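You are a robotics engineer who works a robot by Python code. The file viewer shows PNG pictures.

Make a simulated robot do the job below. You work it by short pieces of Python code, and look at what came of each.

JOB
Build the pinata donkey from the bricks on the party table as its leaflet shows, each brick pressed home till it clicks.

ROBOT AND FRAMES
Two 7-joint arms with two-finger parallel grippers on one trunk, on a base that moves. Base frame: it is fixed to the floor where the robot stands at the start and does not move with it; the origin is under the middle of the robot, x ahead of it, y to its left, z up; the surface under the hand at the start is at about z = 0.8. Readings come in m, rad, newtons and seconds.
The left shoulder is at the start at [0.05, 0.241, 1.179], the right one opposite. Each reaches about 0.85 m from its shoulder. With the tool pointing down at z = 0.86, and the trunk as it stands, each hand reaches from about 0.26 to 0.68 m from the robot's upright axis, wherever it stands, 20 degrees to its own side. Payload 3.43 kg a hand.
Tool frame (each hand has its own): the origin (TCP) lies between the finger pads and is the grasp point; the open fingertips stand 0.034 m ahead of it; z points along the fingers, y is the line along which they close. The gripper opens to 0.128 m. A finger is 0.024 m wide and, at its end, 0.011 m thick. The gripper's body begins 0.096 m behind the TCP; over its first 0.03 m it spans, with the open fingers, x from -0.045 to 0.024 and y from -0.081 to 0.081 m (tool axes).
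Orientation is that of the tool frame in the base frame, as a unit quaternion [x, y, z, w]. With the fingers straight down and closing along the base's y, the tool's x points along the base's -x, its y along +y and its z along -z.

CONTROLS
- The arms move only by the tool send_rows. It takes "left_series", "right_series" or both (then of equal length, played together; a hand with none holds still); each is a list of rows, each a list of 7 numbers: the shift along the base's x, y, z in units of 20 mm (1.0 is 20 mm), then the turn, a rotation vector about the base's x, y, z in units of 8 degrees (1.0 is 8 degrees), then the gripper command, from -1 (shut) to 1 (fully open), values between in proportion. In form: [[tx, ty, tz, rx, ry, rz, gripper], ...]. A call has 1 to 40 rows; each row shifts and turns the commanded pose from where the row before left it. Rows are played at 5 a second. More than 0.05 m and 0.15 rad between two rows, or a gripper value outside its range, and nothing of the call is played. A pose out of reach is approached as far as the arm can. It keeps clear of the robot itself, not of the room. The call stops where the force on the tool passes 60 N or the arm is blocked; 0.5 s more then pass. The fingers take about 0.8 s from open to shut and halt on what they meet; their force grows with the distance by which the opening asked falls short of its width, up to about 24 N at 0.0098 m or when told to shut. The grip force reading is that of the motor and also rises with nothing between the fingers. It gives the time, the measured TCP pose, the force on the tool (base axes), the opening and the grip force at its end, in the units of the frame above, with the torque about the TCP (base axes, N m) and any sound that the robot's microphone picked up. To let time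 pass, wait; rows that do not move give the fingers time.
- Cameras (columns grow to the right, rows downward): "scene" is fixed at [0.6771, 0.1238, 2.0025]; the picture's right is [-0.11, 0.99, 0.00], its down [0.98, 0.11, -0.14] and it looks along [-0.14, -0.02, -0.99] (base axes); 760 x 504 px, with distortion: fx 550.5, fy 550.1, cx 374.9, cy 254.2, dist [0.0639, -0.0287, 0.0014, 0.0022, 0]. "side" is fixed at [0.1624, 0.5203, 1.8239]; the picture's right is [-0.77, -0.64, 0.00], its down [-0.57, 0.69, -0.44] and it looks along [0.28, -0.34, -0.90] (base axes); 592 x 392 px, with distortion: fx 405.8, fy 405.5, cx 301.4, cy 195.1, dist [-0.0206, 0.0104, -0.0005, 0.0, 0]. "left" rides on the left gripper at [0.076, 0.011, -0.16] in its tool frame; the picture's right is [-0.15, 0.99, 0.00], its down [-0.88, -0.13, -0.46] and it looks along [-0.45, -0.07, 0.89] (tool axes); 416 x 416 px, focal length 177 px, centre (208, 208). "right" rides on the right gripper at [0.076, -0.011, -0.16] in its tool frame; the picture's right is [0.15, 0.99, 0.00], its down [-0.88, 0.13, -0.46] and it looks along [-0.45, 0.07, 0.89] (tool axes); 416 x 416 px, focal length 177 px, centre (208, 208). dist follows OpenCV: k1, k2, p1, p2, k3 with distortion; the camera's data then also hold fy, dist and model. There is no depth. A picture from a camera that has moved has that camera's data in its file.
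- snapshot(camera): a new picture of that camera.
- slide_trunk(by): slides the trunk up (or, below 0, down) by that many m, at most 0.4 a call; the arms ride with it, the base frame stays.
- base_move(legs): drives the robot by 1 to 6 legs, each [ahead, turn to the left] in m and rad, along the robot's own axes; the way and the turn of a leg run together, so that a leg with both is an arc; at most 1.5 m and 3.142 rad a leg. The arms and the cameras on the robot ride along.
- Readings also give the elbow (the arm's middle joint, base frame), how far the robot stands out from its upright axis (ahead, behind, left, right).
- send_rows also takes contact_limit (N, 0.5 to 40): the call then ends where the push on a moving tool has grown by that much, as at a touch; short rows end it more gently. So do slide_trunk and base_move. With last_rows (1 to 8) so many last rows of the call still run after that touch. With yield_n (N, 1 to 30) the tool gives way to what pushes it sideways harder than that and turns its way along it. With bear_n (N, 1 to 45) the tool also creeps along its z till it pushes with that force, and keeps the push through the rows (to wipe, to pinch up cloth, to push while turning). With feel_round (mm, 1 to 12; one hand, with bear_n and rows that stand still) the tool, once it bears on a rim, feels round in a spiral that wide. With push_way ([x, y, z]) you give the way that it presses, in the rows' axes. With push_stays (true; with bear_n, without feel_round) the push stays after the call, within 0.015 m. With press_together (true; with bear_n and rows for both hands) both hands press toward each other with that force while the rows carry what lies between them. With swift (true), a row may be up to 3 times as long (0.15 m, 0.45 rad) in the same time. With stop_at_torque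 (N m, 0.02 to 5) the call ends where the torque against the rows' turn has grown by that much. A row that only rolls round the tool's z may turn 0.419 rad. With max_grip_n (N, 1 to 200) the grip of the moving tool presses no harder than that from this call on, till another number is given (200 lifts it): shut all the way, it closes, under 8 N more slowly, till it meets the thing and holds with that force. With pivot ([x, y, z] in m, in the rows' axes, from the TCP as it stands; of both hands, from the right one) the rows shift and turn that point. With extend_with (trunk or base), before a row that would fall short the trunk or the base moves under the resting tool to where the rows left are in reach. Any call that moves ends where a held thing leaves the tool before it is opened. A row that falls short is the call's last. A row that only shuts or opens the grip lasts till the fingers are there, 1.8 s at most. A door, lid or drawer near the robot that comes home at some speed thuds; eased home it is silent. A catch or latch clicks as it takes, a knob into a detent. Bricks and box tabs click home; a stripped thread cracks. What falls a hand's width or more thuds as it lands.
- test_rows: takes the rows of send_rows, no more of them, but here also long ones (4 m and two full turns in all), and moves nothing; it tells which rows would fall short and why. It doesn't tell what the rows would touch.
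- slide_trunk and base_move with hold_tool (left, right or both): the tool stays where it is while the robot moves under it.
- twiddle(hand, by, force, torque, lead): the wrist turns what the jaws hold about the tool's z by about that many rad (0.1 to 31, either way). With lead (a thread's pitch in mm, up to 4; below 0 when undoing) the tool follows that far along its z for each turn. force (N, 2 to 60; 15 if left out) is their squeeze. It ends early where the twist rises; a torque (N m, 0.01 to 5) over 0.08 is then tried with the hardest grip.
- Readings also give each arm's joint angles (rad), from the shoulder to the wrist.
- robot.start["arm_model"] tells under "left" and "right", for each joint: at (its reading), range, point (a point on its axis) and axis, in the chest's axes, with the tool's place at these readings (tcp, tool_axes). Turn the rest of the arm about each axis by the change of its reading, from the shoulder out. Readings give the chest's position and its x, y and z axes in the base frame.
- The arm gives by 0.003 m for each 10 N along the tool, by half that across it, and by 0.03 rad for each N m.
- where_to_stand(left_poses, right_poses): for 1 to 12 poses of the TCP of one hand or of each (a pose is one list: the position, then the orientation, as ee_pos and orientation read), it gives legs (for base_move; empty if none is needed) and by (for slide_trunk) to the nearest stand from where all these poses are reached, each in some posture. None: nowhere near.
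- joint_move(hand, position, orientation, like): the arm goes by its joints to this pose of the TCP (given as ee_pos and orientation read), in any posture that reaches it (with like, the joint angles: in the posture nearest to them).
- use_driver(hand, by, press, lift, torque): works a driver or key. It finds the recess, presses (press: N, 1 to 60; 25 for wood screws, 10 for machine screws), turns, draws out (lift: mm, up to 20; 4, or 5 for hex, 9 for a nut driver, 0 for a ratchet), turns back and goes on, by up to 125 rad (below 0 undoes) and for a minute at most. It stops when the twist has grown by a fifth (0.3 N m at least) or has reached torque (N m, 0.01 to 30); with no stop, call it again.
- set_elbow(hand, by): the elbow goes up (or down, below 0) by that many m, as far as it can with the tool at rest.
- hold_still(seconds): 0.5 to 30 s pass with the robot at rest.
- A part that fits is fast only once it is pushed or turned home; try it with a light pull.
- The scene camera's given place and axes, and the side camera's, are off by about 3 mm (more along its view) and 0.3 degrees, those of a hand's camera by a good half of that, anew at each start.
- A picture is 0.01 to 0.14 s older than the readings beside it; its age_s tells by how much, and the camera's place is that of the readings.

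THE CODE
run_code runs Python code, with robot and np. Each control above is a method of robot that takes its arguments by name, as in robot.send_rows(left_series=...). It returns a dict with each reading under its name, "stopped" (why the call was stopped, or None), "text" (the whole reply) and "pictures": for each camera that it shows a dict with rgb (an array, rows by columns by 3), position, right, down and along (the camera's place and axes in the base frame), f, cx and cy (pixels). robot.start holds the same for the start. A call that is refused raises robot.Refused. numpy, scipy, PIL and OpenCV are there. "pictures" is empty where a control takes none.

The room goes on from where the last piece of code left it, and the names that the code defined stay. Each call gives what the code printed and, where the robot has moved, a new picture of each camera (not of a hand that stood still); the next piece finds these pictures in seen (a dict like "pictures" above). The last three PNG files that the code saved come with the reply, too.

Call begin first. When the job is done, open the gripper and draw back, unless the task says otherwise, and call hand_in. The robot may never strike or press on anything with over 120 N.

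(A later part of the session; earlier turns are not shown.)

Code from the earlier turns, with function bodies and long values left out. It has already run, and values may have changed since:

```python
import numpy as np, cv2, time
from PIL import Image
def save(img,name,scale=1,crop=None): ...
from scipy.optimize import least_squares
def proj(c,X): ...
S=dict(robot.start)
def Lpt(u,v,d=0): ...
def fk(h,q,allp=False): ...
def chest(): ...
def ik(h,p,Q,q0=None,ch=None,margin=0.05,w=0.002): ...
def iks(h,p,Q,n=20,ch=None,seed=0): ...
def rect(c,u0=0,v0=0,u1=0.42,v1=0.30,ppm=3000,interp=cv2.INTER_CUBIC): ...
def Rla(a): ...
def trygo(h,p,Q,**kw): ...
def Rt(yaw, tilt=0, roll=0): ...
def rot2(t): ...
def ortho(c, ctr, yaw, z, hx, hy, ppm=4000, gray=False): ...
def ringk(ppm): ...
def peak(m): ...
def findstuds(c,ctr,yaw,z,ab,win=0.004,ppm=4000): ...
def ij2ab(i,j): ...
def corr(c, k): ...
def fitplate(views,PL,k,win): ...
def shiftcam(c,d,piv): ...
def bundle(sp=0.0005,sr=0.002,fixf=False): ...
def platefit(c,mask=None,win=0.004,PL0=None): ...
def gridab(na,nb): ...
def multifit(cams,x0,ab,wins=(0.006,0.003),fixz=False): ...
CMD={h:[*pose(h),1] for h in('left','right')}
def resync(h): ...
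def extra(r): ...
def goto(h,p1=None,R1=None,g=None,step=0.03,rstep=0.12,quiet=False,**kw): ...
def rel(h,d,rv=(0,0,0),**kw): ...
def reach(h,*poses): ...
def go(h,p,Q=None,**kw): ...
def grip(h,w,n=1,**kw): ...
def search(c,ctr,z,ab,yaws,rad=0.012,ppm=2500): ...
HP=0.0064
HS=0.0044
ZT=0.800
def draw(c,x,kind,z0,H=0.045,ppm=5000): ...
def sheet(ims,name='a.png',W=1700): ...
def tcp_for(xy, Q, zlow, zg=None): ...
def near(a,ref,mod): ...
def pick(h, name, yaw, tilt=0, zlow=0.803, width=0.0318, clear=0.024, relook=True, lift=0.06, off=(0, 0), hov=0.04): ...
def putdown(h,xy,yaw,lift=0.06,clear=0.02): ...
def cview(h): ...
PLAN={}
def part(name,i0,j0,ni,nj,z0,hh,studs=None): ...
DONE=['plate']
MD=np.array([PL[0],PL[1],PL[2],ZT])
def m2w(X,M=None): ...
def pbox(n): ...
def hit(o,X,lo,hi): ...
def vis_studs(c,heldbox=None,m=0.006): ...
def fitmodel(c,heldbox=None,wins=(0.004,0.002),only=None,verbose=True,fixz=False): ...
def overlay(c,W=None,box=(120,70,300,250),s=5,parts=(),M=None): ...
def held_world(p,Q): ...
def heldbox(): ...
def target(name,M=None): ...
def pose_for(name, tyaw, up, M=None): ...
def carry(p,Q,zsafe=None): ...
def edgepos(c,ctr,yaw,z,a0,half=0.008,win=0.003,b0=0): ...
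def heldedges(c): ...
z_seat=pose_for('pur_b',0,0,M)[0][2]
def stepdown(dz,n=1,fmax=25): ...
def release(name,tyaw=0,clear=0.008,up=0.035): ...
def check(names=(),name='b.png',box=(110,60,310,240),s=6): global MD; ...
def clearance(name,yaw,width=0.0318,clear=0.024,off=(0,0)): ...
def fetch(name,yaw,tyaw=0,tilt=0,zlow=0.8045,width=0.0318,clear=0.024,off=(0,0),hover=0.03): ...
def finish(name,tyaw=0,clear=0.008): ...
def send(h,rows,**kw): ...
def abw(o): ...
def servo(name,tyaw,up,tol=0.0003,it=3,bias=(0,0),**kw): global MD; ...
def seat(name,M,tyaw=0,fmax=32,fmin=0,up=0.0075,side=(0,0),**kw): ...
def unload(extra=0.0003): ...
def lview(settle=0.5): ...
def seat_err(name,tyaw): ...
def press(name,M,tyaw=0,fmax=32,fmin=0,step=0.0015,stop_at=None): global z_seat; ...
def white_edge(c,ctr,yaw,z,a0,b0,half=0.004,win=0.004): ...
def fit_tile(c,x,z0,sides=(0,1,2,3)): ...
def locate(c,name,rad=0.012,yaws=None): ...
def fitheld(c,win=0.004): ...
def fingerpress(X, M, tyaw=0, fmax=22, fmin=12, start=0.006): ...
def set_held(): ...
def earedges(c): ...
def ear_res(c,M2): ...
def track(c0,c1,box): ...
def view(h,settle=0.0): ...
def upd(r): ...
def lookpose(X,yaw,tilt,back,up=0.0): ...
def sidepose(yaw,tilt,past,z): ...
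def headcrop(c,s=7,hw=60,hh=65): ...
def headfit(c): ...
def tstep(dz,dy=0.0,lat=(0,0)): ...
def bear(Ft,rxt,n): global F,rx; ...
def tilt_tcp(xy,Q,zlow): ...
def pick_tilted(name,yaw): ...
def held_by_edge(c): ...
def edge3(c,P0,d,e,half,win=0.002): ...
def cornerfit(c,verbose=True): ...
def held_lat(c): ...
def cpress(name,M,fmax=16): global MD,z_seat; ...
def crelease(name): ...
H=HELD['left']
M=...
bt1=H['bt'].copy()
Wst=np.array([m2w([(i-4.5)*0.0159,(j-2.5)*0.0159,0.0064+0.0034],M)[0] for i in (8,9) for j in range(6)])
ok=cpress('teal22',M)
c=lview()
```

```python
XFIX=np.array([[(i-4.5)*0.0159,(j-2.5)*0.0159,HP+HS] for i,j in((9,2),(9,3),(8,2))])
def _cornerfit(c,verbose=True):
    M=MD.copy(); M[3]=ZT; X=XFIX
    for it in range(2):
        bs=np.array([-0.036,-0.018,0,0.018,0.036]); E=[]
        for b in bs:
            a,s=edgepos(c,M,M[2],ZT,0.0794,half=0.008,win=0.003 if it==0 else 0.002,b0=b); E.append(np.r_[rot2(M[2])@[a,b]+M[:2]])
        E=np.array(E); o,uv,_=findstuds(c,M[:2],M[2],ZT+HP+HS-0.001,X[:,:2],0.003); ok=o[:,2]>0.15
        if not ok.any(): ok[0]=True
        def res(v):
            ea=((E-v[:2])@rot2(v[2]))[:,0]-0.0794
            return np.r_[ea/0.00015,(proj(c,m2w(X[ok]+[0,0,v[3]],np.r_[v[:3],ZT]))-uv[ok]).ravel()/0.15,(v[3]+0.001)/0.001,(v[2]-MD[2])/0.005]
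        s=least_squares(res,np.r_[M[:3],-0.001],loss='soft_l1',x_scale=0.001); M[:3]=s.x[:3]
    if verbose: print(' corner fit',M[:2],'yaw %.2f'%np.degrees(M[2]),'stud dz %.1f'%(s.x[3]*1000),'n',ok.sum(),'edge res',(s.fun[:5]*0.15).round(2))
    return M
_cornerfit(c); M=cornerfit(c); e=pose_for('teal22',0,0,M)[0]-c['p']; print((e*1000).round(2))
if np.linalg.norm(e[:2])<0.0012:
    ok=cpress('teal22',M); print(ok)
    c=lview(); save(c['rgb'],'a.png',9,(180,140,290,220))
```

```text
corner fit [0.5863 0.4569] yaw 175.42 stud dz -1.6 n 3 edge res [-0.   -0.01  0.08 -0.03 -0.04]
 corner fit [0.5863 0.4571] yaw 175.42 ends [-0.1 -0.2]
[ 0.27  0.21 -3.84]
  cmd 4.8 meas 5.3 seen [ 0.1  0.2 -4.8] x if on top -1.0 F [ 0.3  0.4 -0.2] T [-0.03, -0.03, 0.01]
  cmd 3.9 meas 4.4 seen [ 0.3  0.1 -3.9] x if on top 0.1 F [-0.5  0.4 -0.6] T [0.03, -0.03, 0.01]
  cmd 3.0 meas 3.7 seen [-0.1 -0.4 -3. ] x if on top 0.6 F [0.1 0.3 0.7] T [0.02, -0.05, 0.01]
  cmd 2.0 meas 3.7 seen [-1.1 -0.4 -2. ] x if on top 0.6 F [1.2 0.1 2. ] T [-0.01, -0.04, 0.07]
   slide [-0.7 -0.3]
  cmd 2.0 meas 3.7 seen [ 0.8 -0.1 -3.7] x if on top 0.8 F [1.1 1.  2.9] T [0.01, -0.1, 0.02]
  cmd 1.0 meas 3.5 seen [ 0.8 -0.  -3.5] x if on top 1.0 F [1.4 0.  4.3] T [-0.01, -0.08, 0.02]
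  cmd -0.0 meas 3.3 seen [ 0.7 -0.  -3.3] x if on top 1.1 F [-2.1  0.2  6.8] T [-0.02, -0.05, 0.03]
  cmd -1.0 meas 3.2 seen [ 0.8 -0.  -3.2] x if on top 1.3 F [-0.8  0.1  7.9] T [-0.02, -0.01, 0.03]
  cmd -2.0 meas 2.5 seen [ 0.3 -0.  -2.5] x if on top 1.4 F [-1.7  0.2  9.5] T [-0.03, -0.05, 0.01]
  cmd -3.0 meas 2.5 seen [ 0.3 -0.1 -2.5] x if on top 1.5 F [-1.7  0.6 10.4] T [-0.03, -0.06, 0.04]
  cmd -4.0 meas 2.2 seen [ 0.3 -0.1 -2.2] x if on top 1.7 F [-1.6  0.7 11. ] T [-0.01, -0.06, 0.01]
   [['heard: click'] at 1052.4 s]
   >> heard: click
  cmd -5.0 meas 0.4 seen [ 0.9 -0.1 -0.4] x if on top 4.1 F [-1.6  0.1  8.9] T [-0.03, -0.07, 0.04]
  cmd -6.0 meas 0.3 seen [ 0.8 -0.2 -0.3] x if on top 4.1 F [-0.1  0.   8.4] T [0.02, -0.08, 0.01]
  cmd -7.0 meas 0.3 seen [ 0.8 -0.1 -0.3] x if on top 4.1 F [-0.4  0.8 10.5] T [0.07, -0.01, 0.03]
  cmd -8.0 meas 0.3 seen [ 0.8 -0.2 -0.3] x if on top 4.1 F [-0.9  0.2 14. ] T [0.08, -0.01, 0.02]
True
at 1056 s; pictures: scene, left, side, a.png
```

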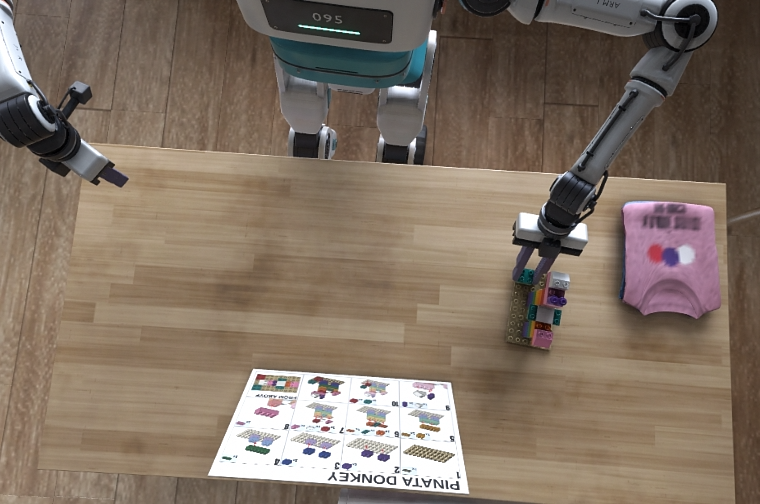

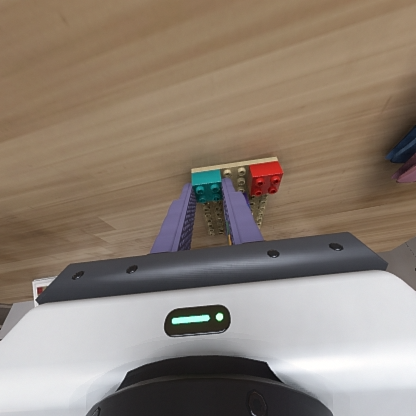

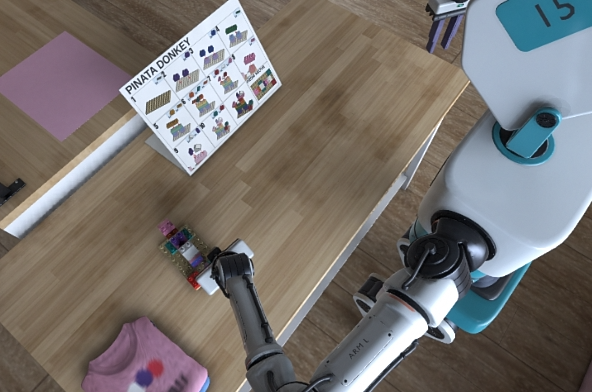

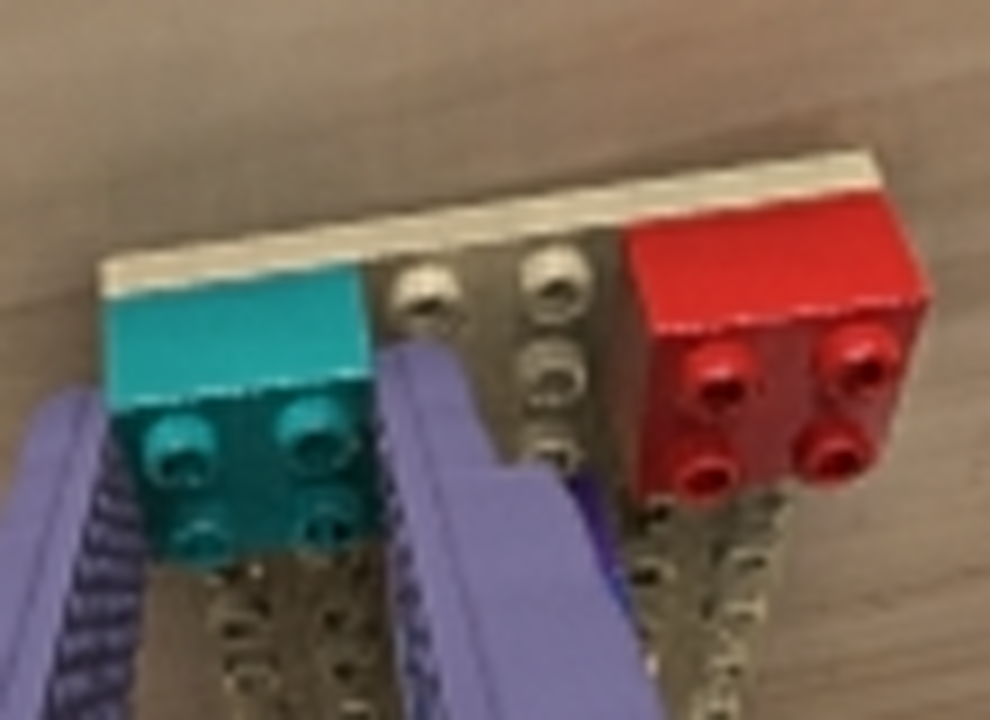

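```python
crelease('teal22')
c=lview(); print(c['p'], S['left_force'])
save(c['rgb'],'a.png',6,(160,150,310,270))
print(DONE); print(PLAN)
```

```text
left t=1056.6 p [0.507  0.4305 0.8478] rv [ -1.27 -28.03  -4.52] F [-0.2, 0.4, -0.4] T [0.04, -0.01, -0.03] w 0.0309 gf 23.9 stop None
[0.4312 0.4374 0.8891] [-0.3, -1.1, 0.6]
['plate', 'pur_b', 'pur_a', 'blue_b', 'blue_a', 'green', 'yel24', 'yel22', 'or23', 'teal24', 'or22', 'tile', 'pslope', 'red_b', 'pink24', 'ear_a', 'ear_b', 'wslope', 'red_a', 'teal22']
{'plate': {'i0': 0, 'j0': 0, 'ni': 10, 'nj': 6, 'z0': 0.0, 'h': 0.0064, 'studs': [(0, 0), (0, 1), (0, 2), (0, 3), (0, 4), (0, 5), (1, 0), (1, 1), (1, 2), (1, 3), (1, 4), (1, 5), (2, 0), (2, 1), (2, 2), (2, 3), (2, 4), (2, 5), (3, 0), (3, 1), (3, 2), (3, 3), (3, 4), (3, 5), (4, 0), (4, 1), (4, 2), (4, 3), (4, 4), (4, 5), (5, 0), (5, 1), (5, 2), (5, 3), (5, 4), (5, 5), (6, 0), (6, 1), (6, 2), (6, 3), (6, 4), (6, 5), (7, 0), (7, 1), (7, 2), (7, 3), (7, 4), (7, 5), (8, 0), (8, 1), (8, 2), (8, 3), (8, 4), (8, 5), (9, 0), (9, 1), (9, 2), (9, 3), (9, 4), (9, 5)]}, 'pur_b': {'i0': 1, 'j0': 2, 'ni': 2, 'nj': 2, 'z0': 0.0064, 'h': 0.0191, 'studs': [(1, 2), (1, 3), (2, 2), (2, 3)]}, 'pur_a': {'i0': 5, 'j0': 2, 'ni': 2, 'nj': 2, 'z0': 0.0064, 'h': 0.0191, 'studs': [(5, 2), (5, 3), (6, 2), (6, 3)]}, 'blue_b': {'i0': 1, 'j0': 2, 'ni': 2, 'nj': 2, 'z0': 0.0255, 'h': 0.0191, 'studs': [(1, 2), (1, 3), (2, 2), (2, 3)]}, 'blue_a': {'i0': 5, 'j0': 2, 'ni': 2, 'nj': 2, 'z0': 0.0255, 'h': 0.0191, 'studs': [(5, 2), (5, 3), (6, 2), (6, 3)]}, 'green': {'i0': 1, 'j0': 2, 'ni': 6, 'nj': 2, 'z0': 0.0446, 'h': 0.0191, 'studs': [(1, 2), (1, 3), (2, 2), (2, 3), (3, 2), (3, 3), (4, 2), (4, 3), (5, 2), (5, 3), (6, 2), (6, 3)]}, 'yel24': {'i0': 1, 'j0': 2, 'ni': 4, 'nj': 2, 'z0': 0.0637, 'h': 0.0191,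 'studs': [(1, 2), (1, 3), (2, 2), (2, 3), (3, 2), (3, 3), (4, 2), (4, 3)]}, 'yel22': {'i0': 5, 'j0': 2, 'ni': 2, 'nj': 2, 'z0': 0.0637, 'h': 0.0191, 'studs': [(5, 2), (5, 3), (6, 2), (6, 3)]}, 'or23': {'i0': 0, 'j0': 2, 'ni': 3, 'nj': 2, 'z0': 0.0828, 'h': 0.0064, 'studs': [(0, 2), (0, 3), (1, 2), (1, 3), (2, 2), (2, 3)]}, 'teal24': {'i0': 3, 'j0': 1, 'ni': 2, 'nj': 4, 'z0': 0.0828, 'h': 0.0064, 'studs': [(3, 1), (3, 2), (3, 3), (3, 4), (4, 1), (4, 2), (4, 3), (4, 4)]}, 'or22': {'i0': 5, 'j0': 2, 'ni': 2, 'nj': 2, 'z0': 0.0828, 'h': 0.0191, 'studs': [(5, 2), (5, 3), (6, 2), (6, 3)]}, 'pslope': {'i0': 0, 'j0': 2, 'ni': 2, 'nj': 2, 'z0': 0.0892, 'h': 0.0191, 'studs': [(1, 2), (1, 3)]}, 'tile': {'i0': 3, 'j0': 2, 'ni': 2, 'nj': 2, 'z0': 0.0892, 'h': 0.0064, 'studs': []}, 'red_a': {'i0': 8, 'j0': 0, 'ni': 2, 'nj': 2, 'z0': 0.0064, 'h': 0.0191, 'studs': [(8, 0), (8, 1), (9, 0), (9, 1)]}, 'pink24': {'i0': 5, 'j0': 2, 'ni': 4, 'nj': 2, 'z0': 0.121, 'h': 0.0191, 'studs': [(5, 2), (5, 3), (6, 2), (6, 3), (7, 2), (7, 3), (8, 2), (8, 3)]}, 'ear_a': {'i0': 5, 'j0': 2, 'ni': 1, 'nj': 1, 'z0': 0.14009999999999997, 'h': 0.0191, 'studs': [(5, 2)]}, 'ear_b': {'i0': 5, 'j0': 3, 'ni': 1, 'nj': 1, 'z0': 0.14009999999999997, 'h': 0.0191, 'studs': [(5, 3)]}, 'wslope': {'i0': 7, 'j0': 2, 'ni': 2, 'nj': 2, 'z0': 0.14009999999999997, 'h': 0.0191, 'studs': [(7, 2), (7, 3)]}, 'red_b': {'i0': 5, 'j0': 2, 'ni': 2, 'nj': 2, 'z0': 0.10189999999999999, 'h': 0.0191, 'studs': [(5, 2), (5, 3), (6, 2), (6, 3)]}, 'teal22': {'i0': 8, 'j0': 4, 'ni': 2, 'nj': 2, 'z0': 0.0064, 'h': 0.0191, 'studs': [(8, 4), (8, 5), (9, 4), (9, 5)]}}
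at 1061 s; pictures: scene, left, side, a.png
```

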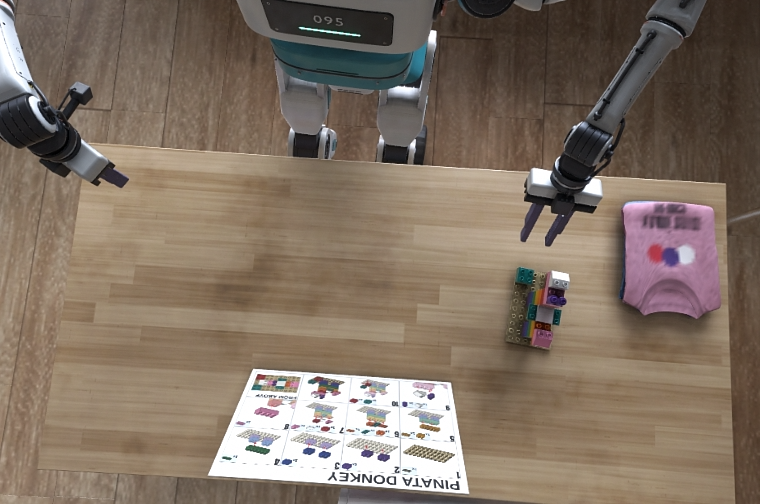

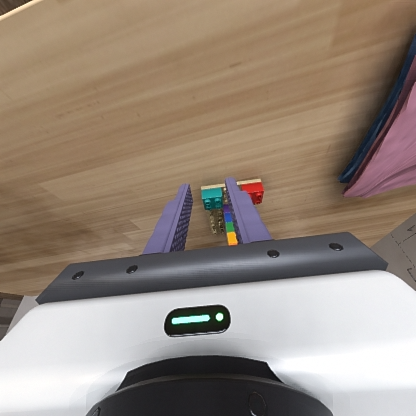

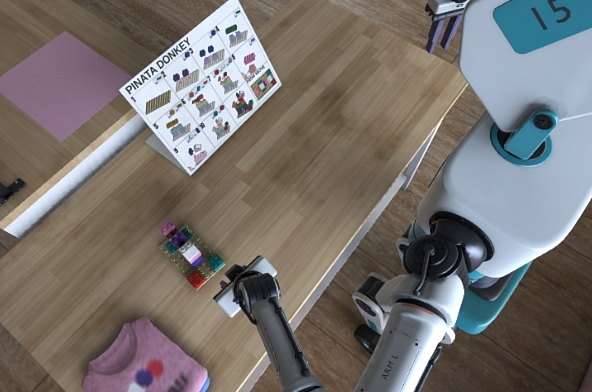

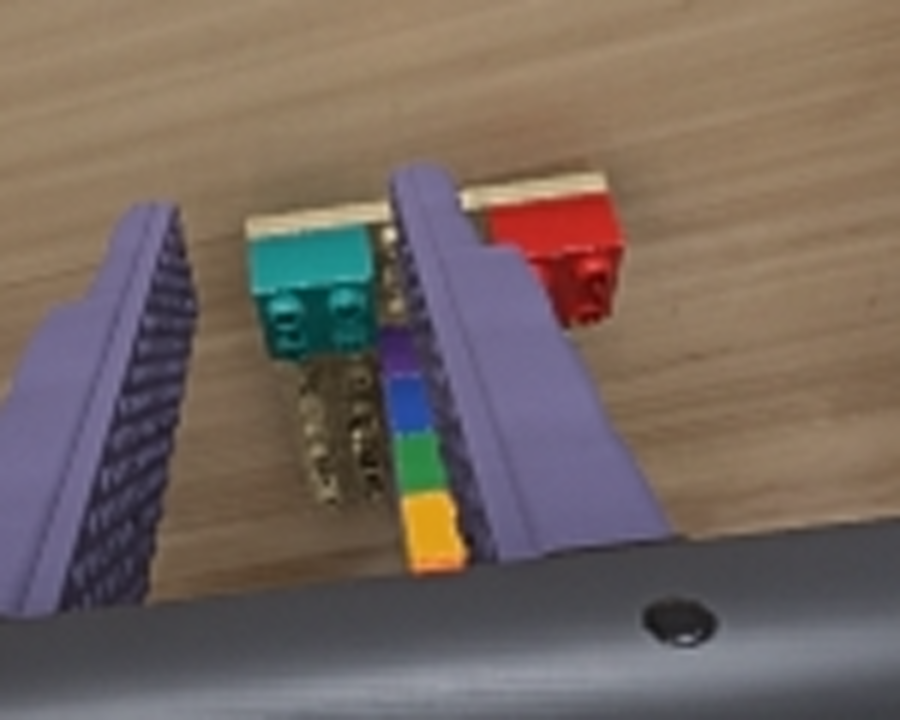

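```python
go('left',[0.39,0.42,0.93],step=0.02)
go('left',[0.40,0.40,1.06],step=0.025)
grip('left',0.128); grip('right',0.128)
go('left',[0.56,0.45,1.05],Rt(-4.5,0),step=0.025)
c=lview()
sc=robot.snapshot(camera='scene')['pictures']['scene']; sd=robot.snapshot(camera='side')['pictures']['side']
up=lambda im,box,s: cv2.resize(np.ascontiguousarray(im[box[1]:box[3],box[0]:box[2]]),None,fx=s,fy=s,interpolation=cv2.INTER_CUBIC)
sheet([up(c['rgb'],(130,90,300,260),5),up(sc['rgb'][::-1,::-1],(760-410,504-432,760-235,504-368),7)],'a.png',W=1300)
import os; print([f for f in os.listdir('.') if f.endswith('png')], os.getcwd())
```

```text
left t=1062.2 p [0.3902 0.4195 0.9306] rv [ -1.16 -28.14  -4.52] F [0.6, -0.5, -0.8] T [0.02, 0.0, 0.01] w 0.0396 gf 0.0 stop None
left t=1063.8 p [0.3999 0.399  1.0612] rv [ -1.16 -27.89  -4.4 ] F [0.7, -0.2, 1.1] T [0.01, -0.01, -0.02] w 0.0396 gf 0.1 stop None
left t=1068.3 p [0.5605 0.4502 1.0479] rv [ 0.11  0.11 -4.7 ] F [-0.3, -0.1, -0.3] T [0.0, -0.03, -0.01] w 0.1277 gf 0.0 stop None
['final.png', 'seam0.png', 'a.png', 'c.png', 'b.png'] /workdir/runs/start0
at 1069 s; pictures: scene, right, left, side, a.png
```

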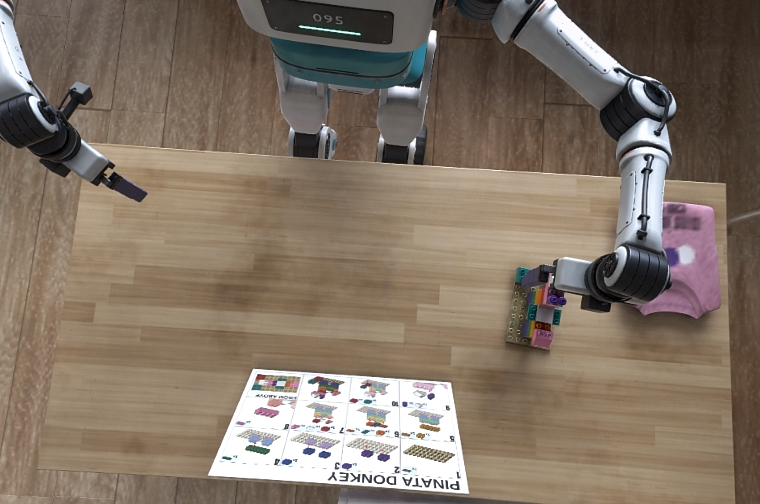

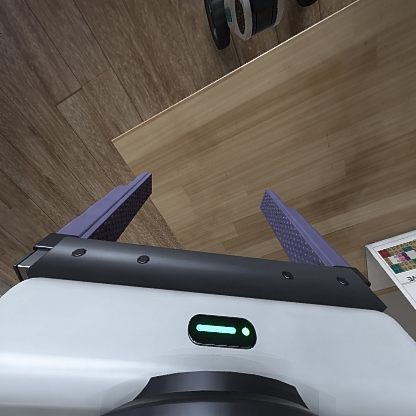

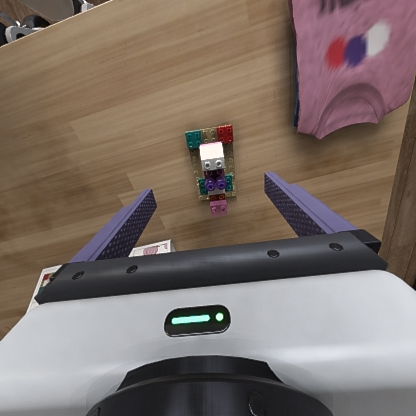

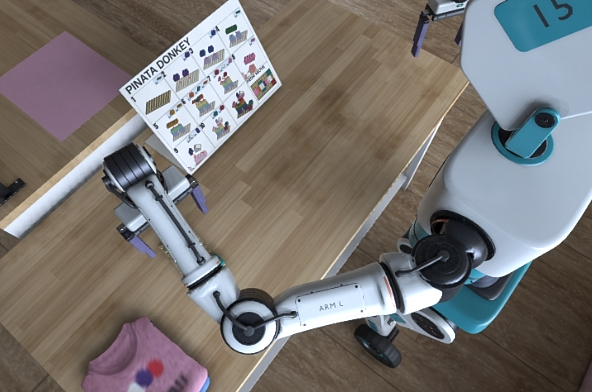

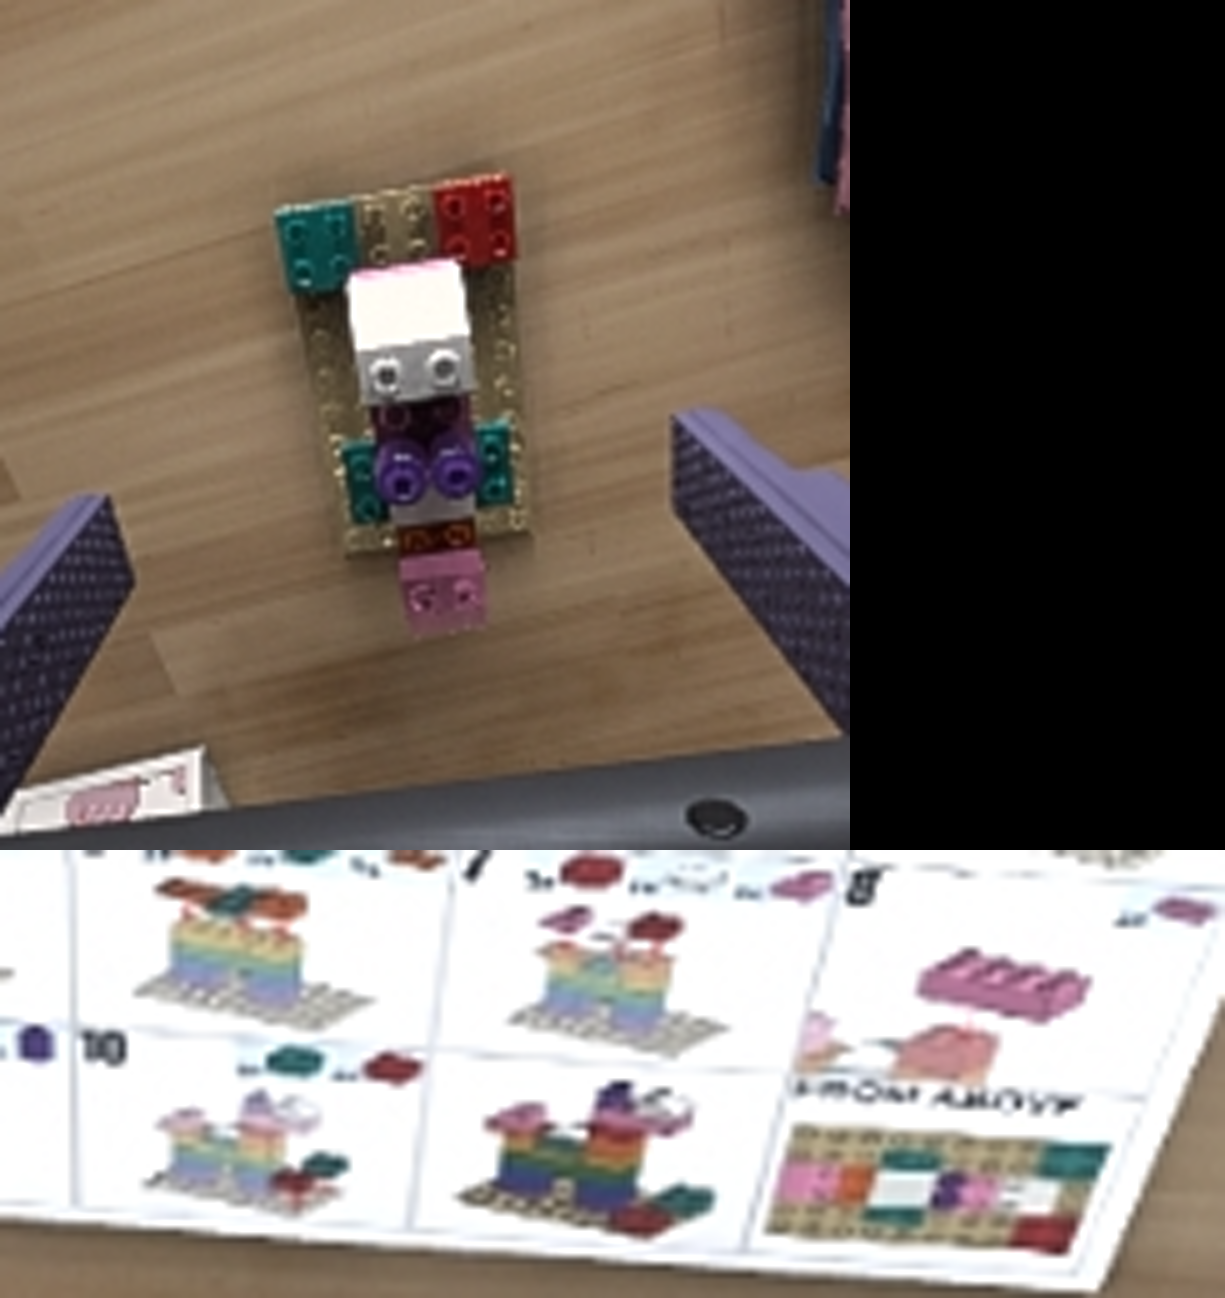

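```python
go('left',[0.50,0.36,1.08],Rt(-4.5,0),step=0.025)
go('left',[0.42,0.25,1.08],Rt(0,0),step=0.025)
r=robot.hold_still(seconds=2); print(r['text'][:900])
sc=robot.snapshot(camera='scene')['pictures']['scene']; sd=robot.snapshot(camera='side')['pictures']['side']
sheet([up(sc['rgb'],(485,250,595,365),6),up(sd['rgb'],(140,205,245,305),7)],'a.png')
s0=robot.start['pictures']['scene']['rgb']; Image.fromarray(np.vstack([s0,sc['rgb']])).save('b.png')
```

```text
left t=1070.2 p [0.501  0.36   1.0788] rv [ 0.34 -0.11 -4.7 ] F [0.1, 0.5, -0.2] T [0.0, 0.0, 0.01] w 0.1277 gf 0.0 stop None
left t=1071.9 p [0.4207 0.2506 1.0787] rv [ 0.34 -0.23 -0.34] F [0.3, 0.1, -0.1] T [-0.03, -0.04, -0.01] w 0.1277 gf 0.1 stop None
clock: 1073.9
left_ee_pos: [0.4209, 0.2508, 1.0786]
left_orientation: [0.002, 1.0, 0.003, 0.002]
left_force: [-0.4, -0.4, 0.3]
left_mean force: [-0.04, -0.2, -0.12]
left_wrist_torque: [-0.01, 0.01, 0.0]
left_width: 0.1277
left_finger_force: 0.0
left_joint angles: [1.73, 1.059, -1.3, 2.101, 1.848, -1.881, 1.115]
left_elbow: [0.2776, 0.4956, 1.2191]
right_ee_pos: [0.4304, -0.4087, 1.0004]
right_orientation: [0.269, 0.963, -0.001, -0.001]
right_force: [-0.3, 0.0, 0.0]
right_mean force: [-0.02, 0.07, 0.0]
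right_wrist_torque: [-0.05, -0.02, 0.0]
right_width: 0.1277
right_finger_force: 0.0
right_joint angles: [1.841, 1.379, -1.716, 1.941, -1.478, 1.669, -2.056]
right_elbow: [0.1659, -0.5449, 1.2052]
trunk travel left (down, up): [-0.355, 0.046]
robot x, y, heading: [0.0482, 0.0, -0.026]
stands out: [0.442, 0.28, 0.568, 0.604]
chest position: [0.051, -0.0002, 1.1887]
chest axes: [[0.9997, -0.02
at 1074 s; pictures: scene, left, side, a.png, b.png
```

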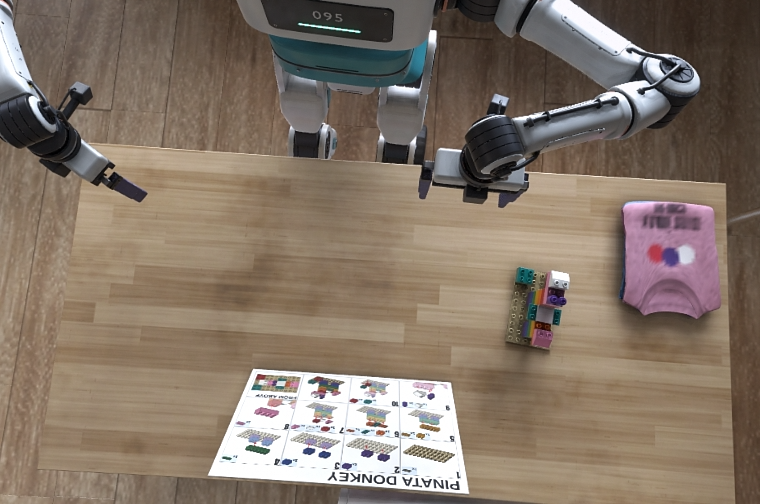

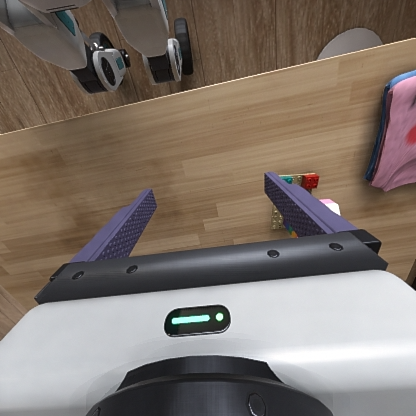

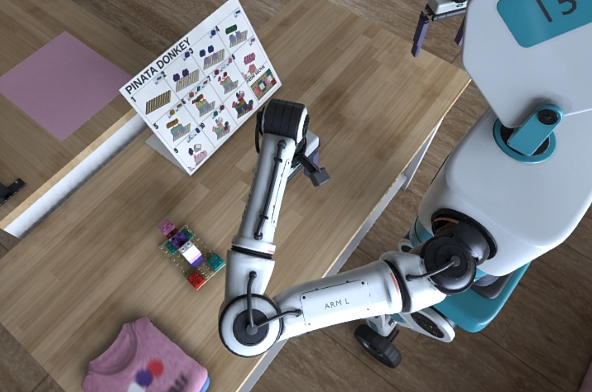

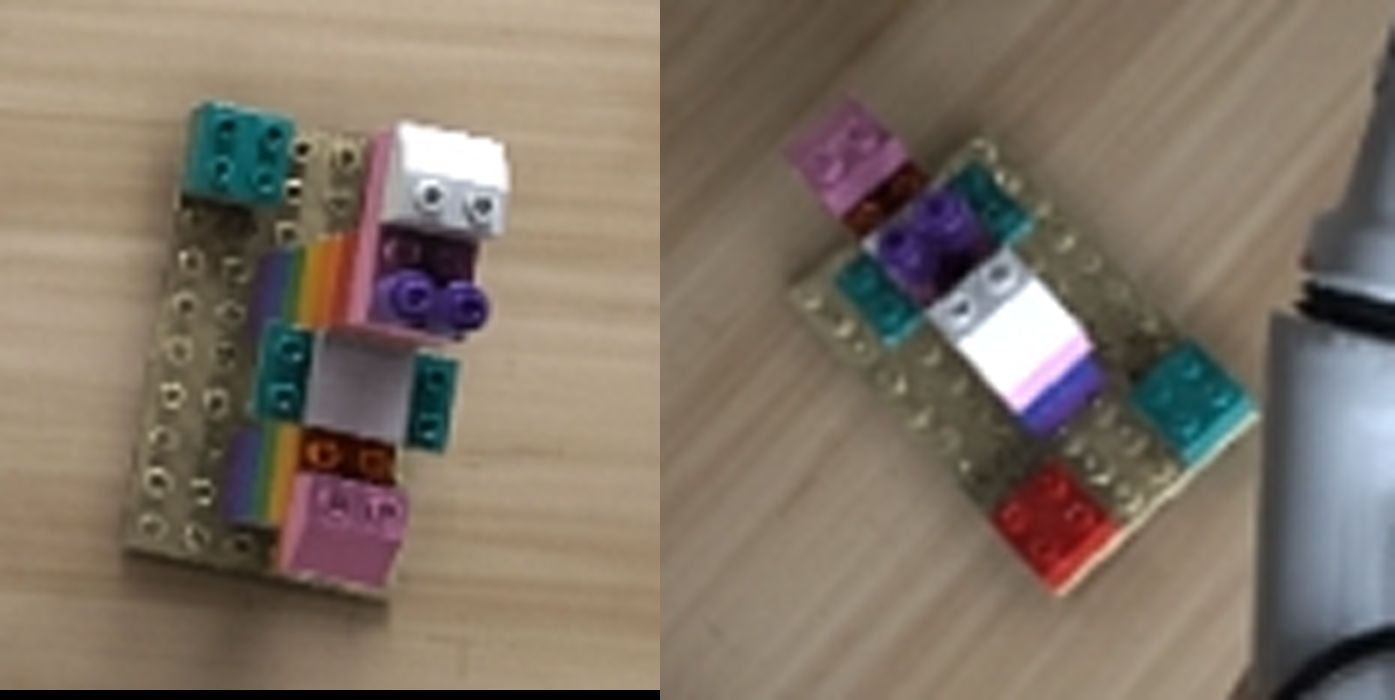

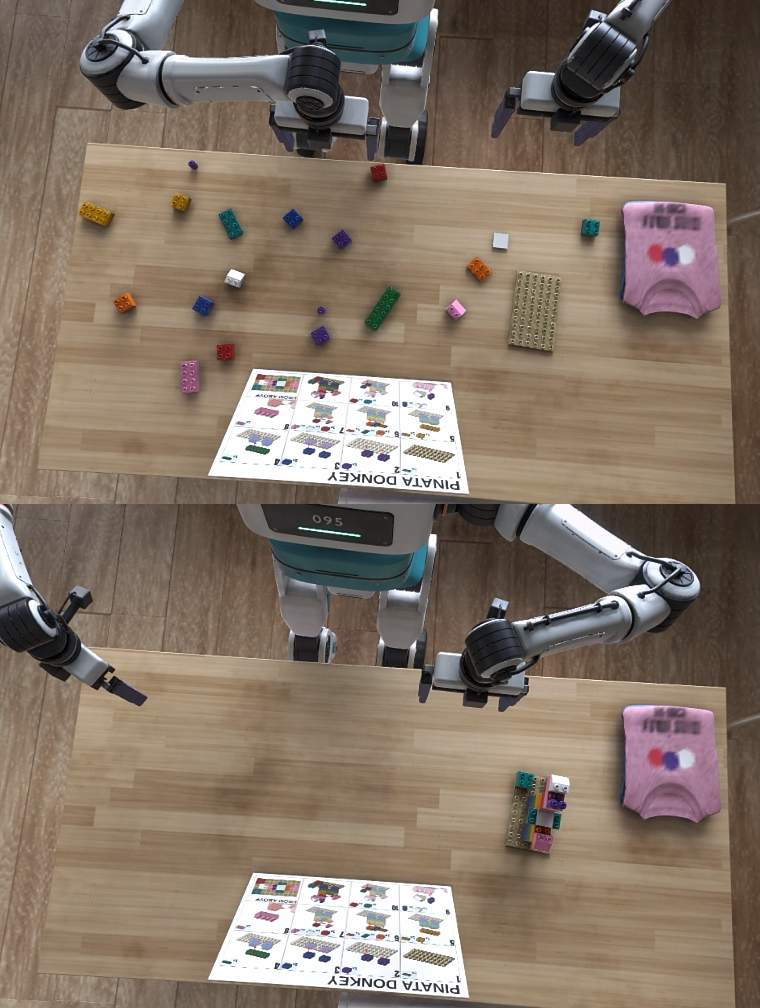

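Request:
hand_in()

```text
Handed in.
```

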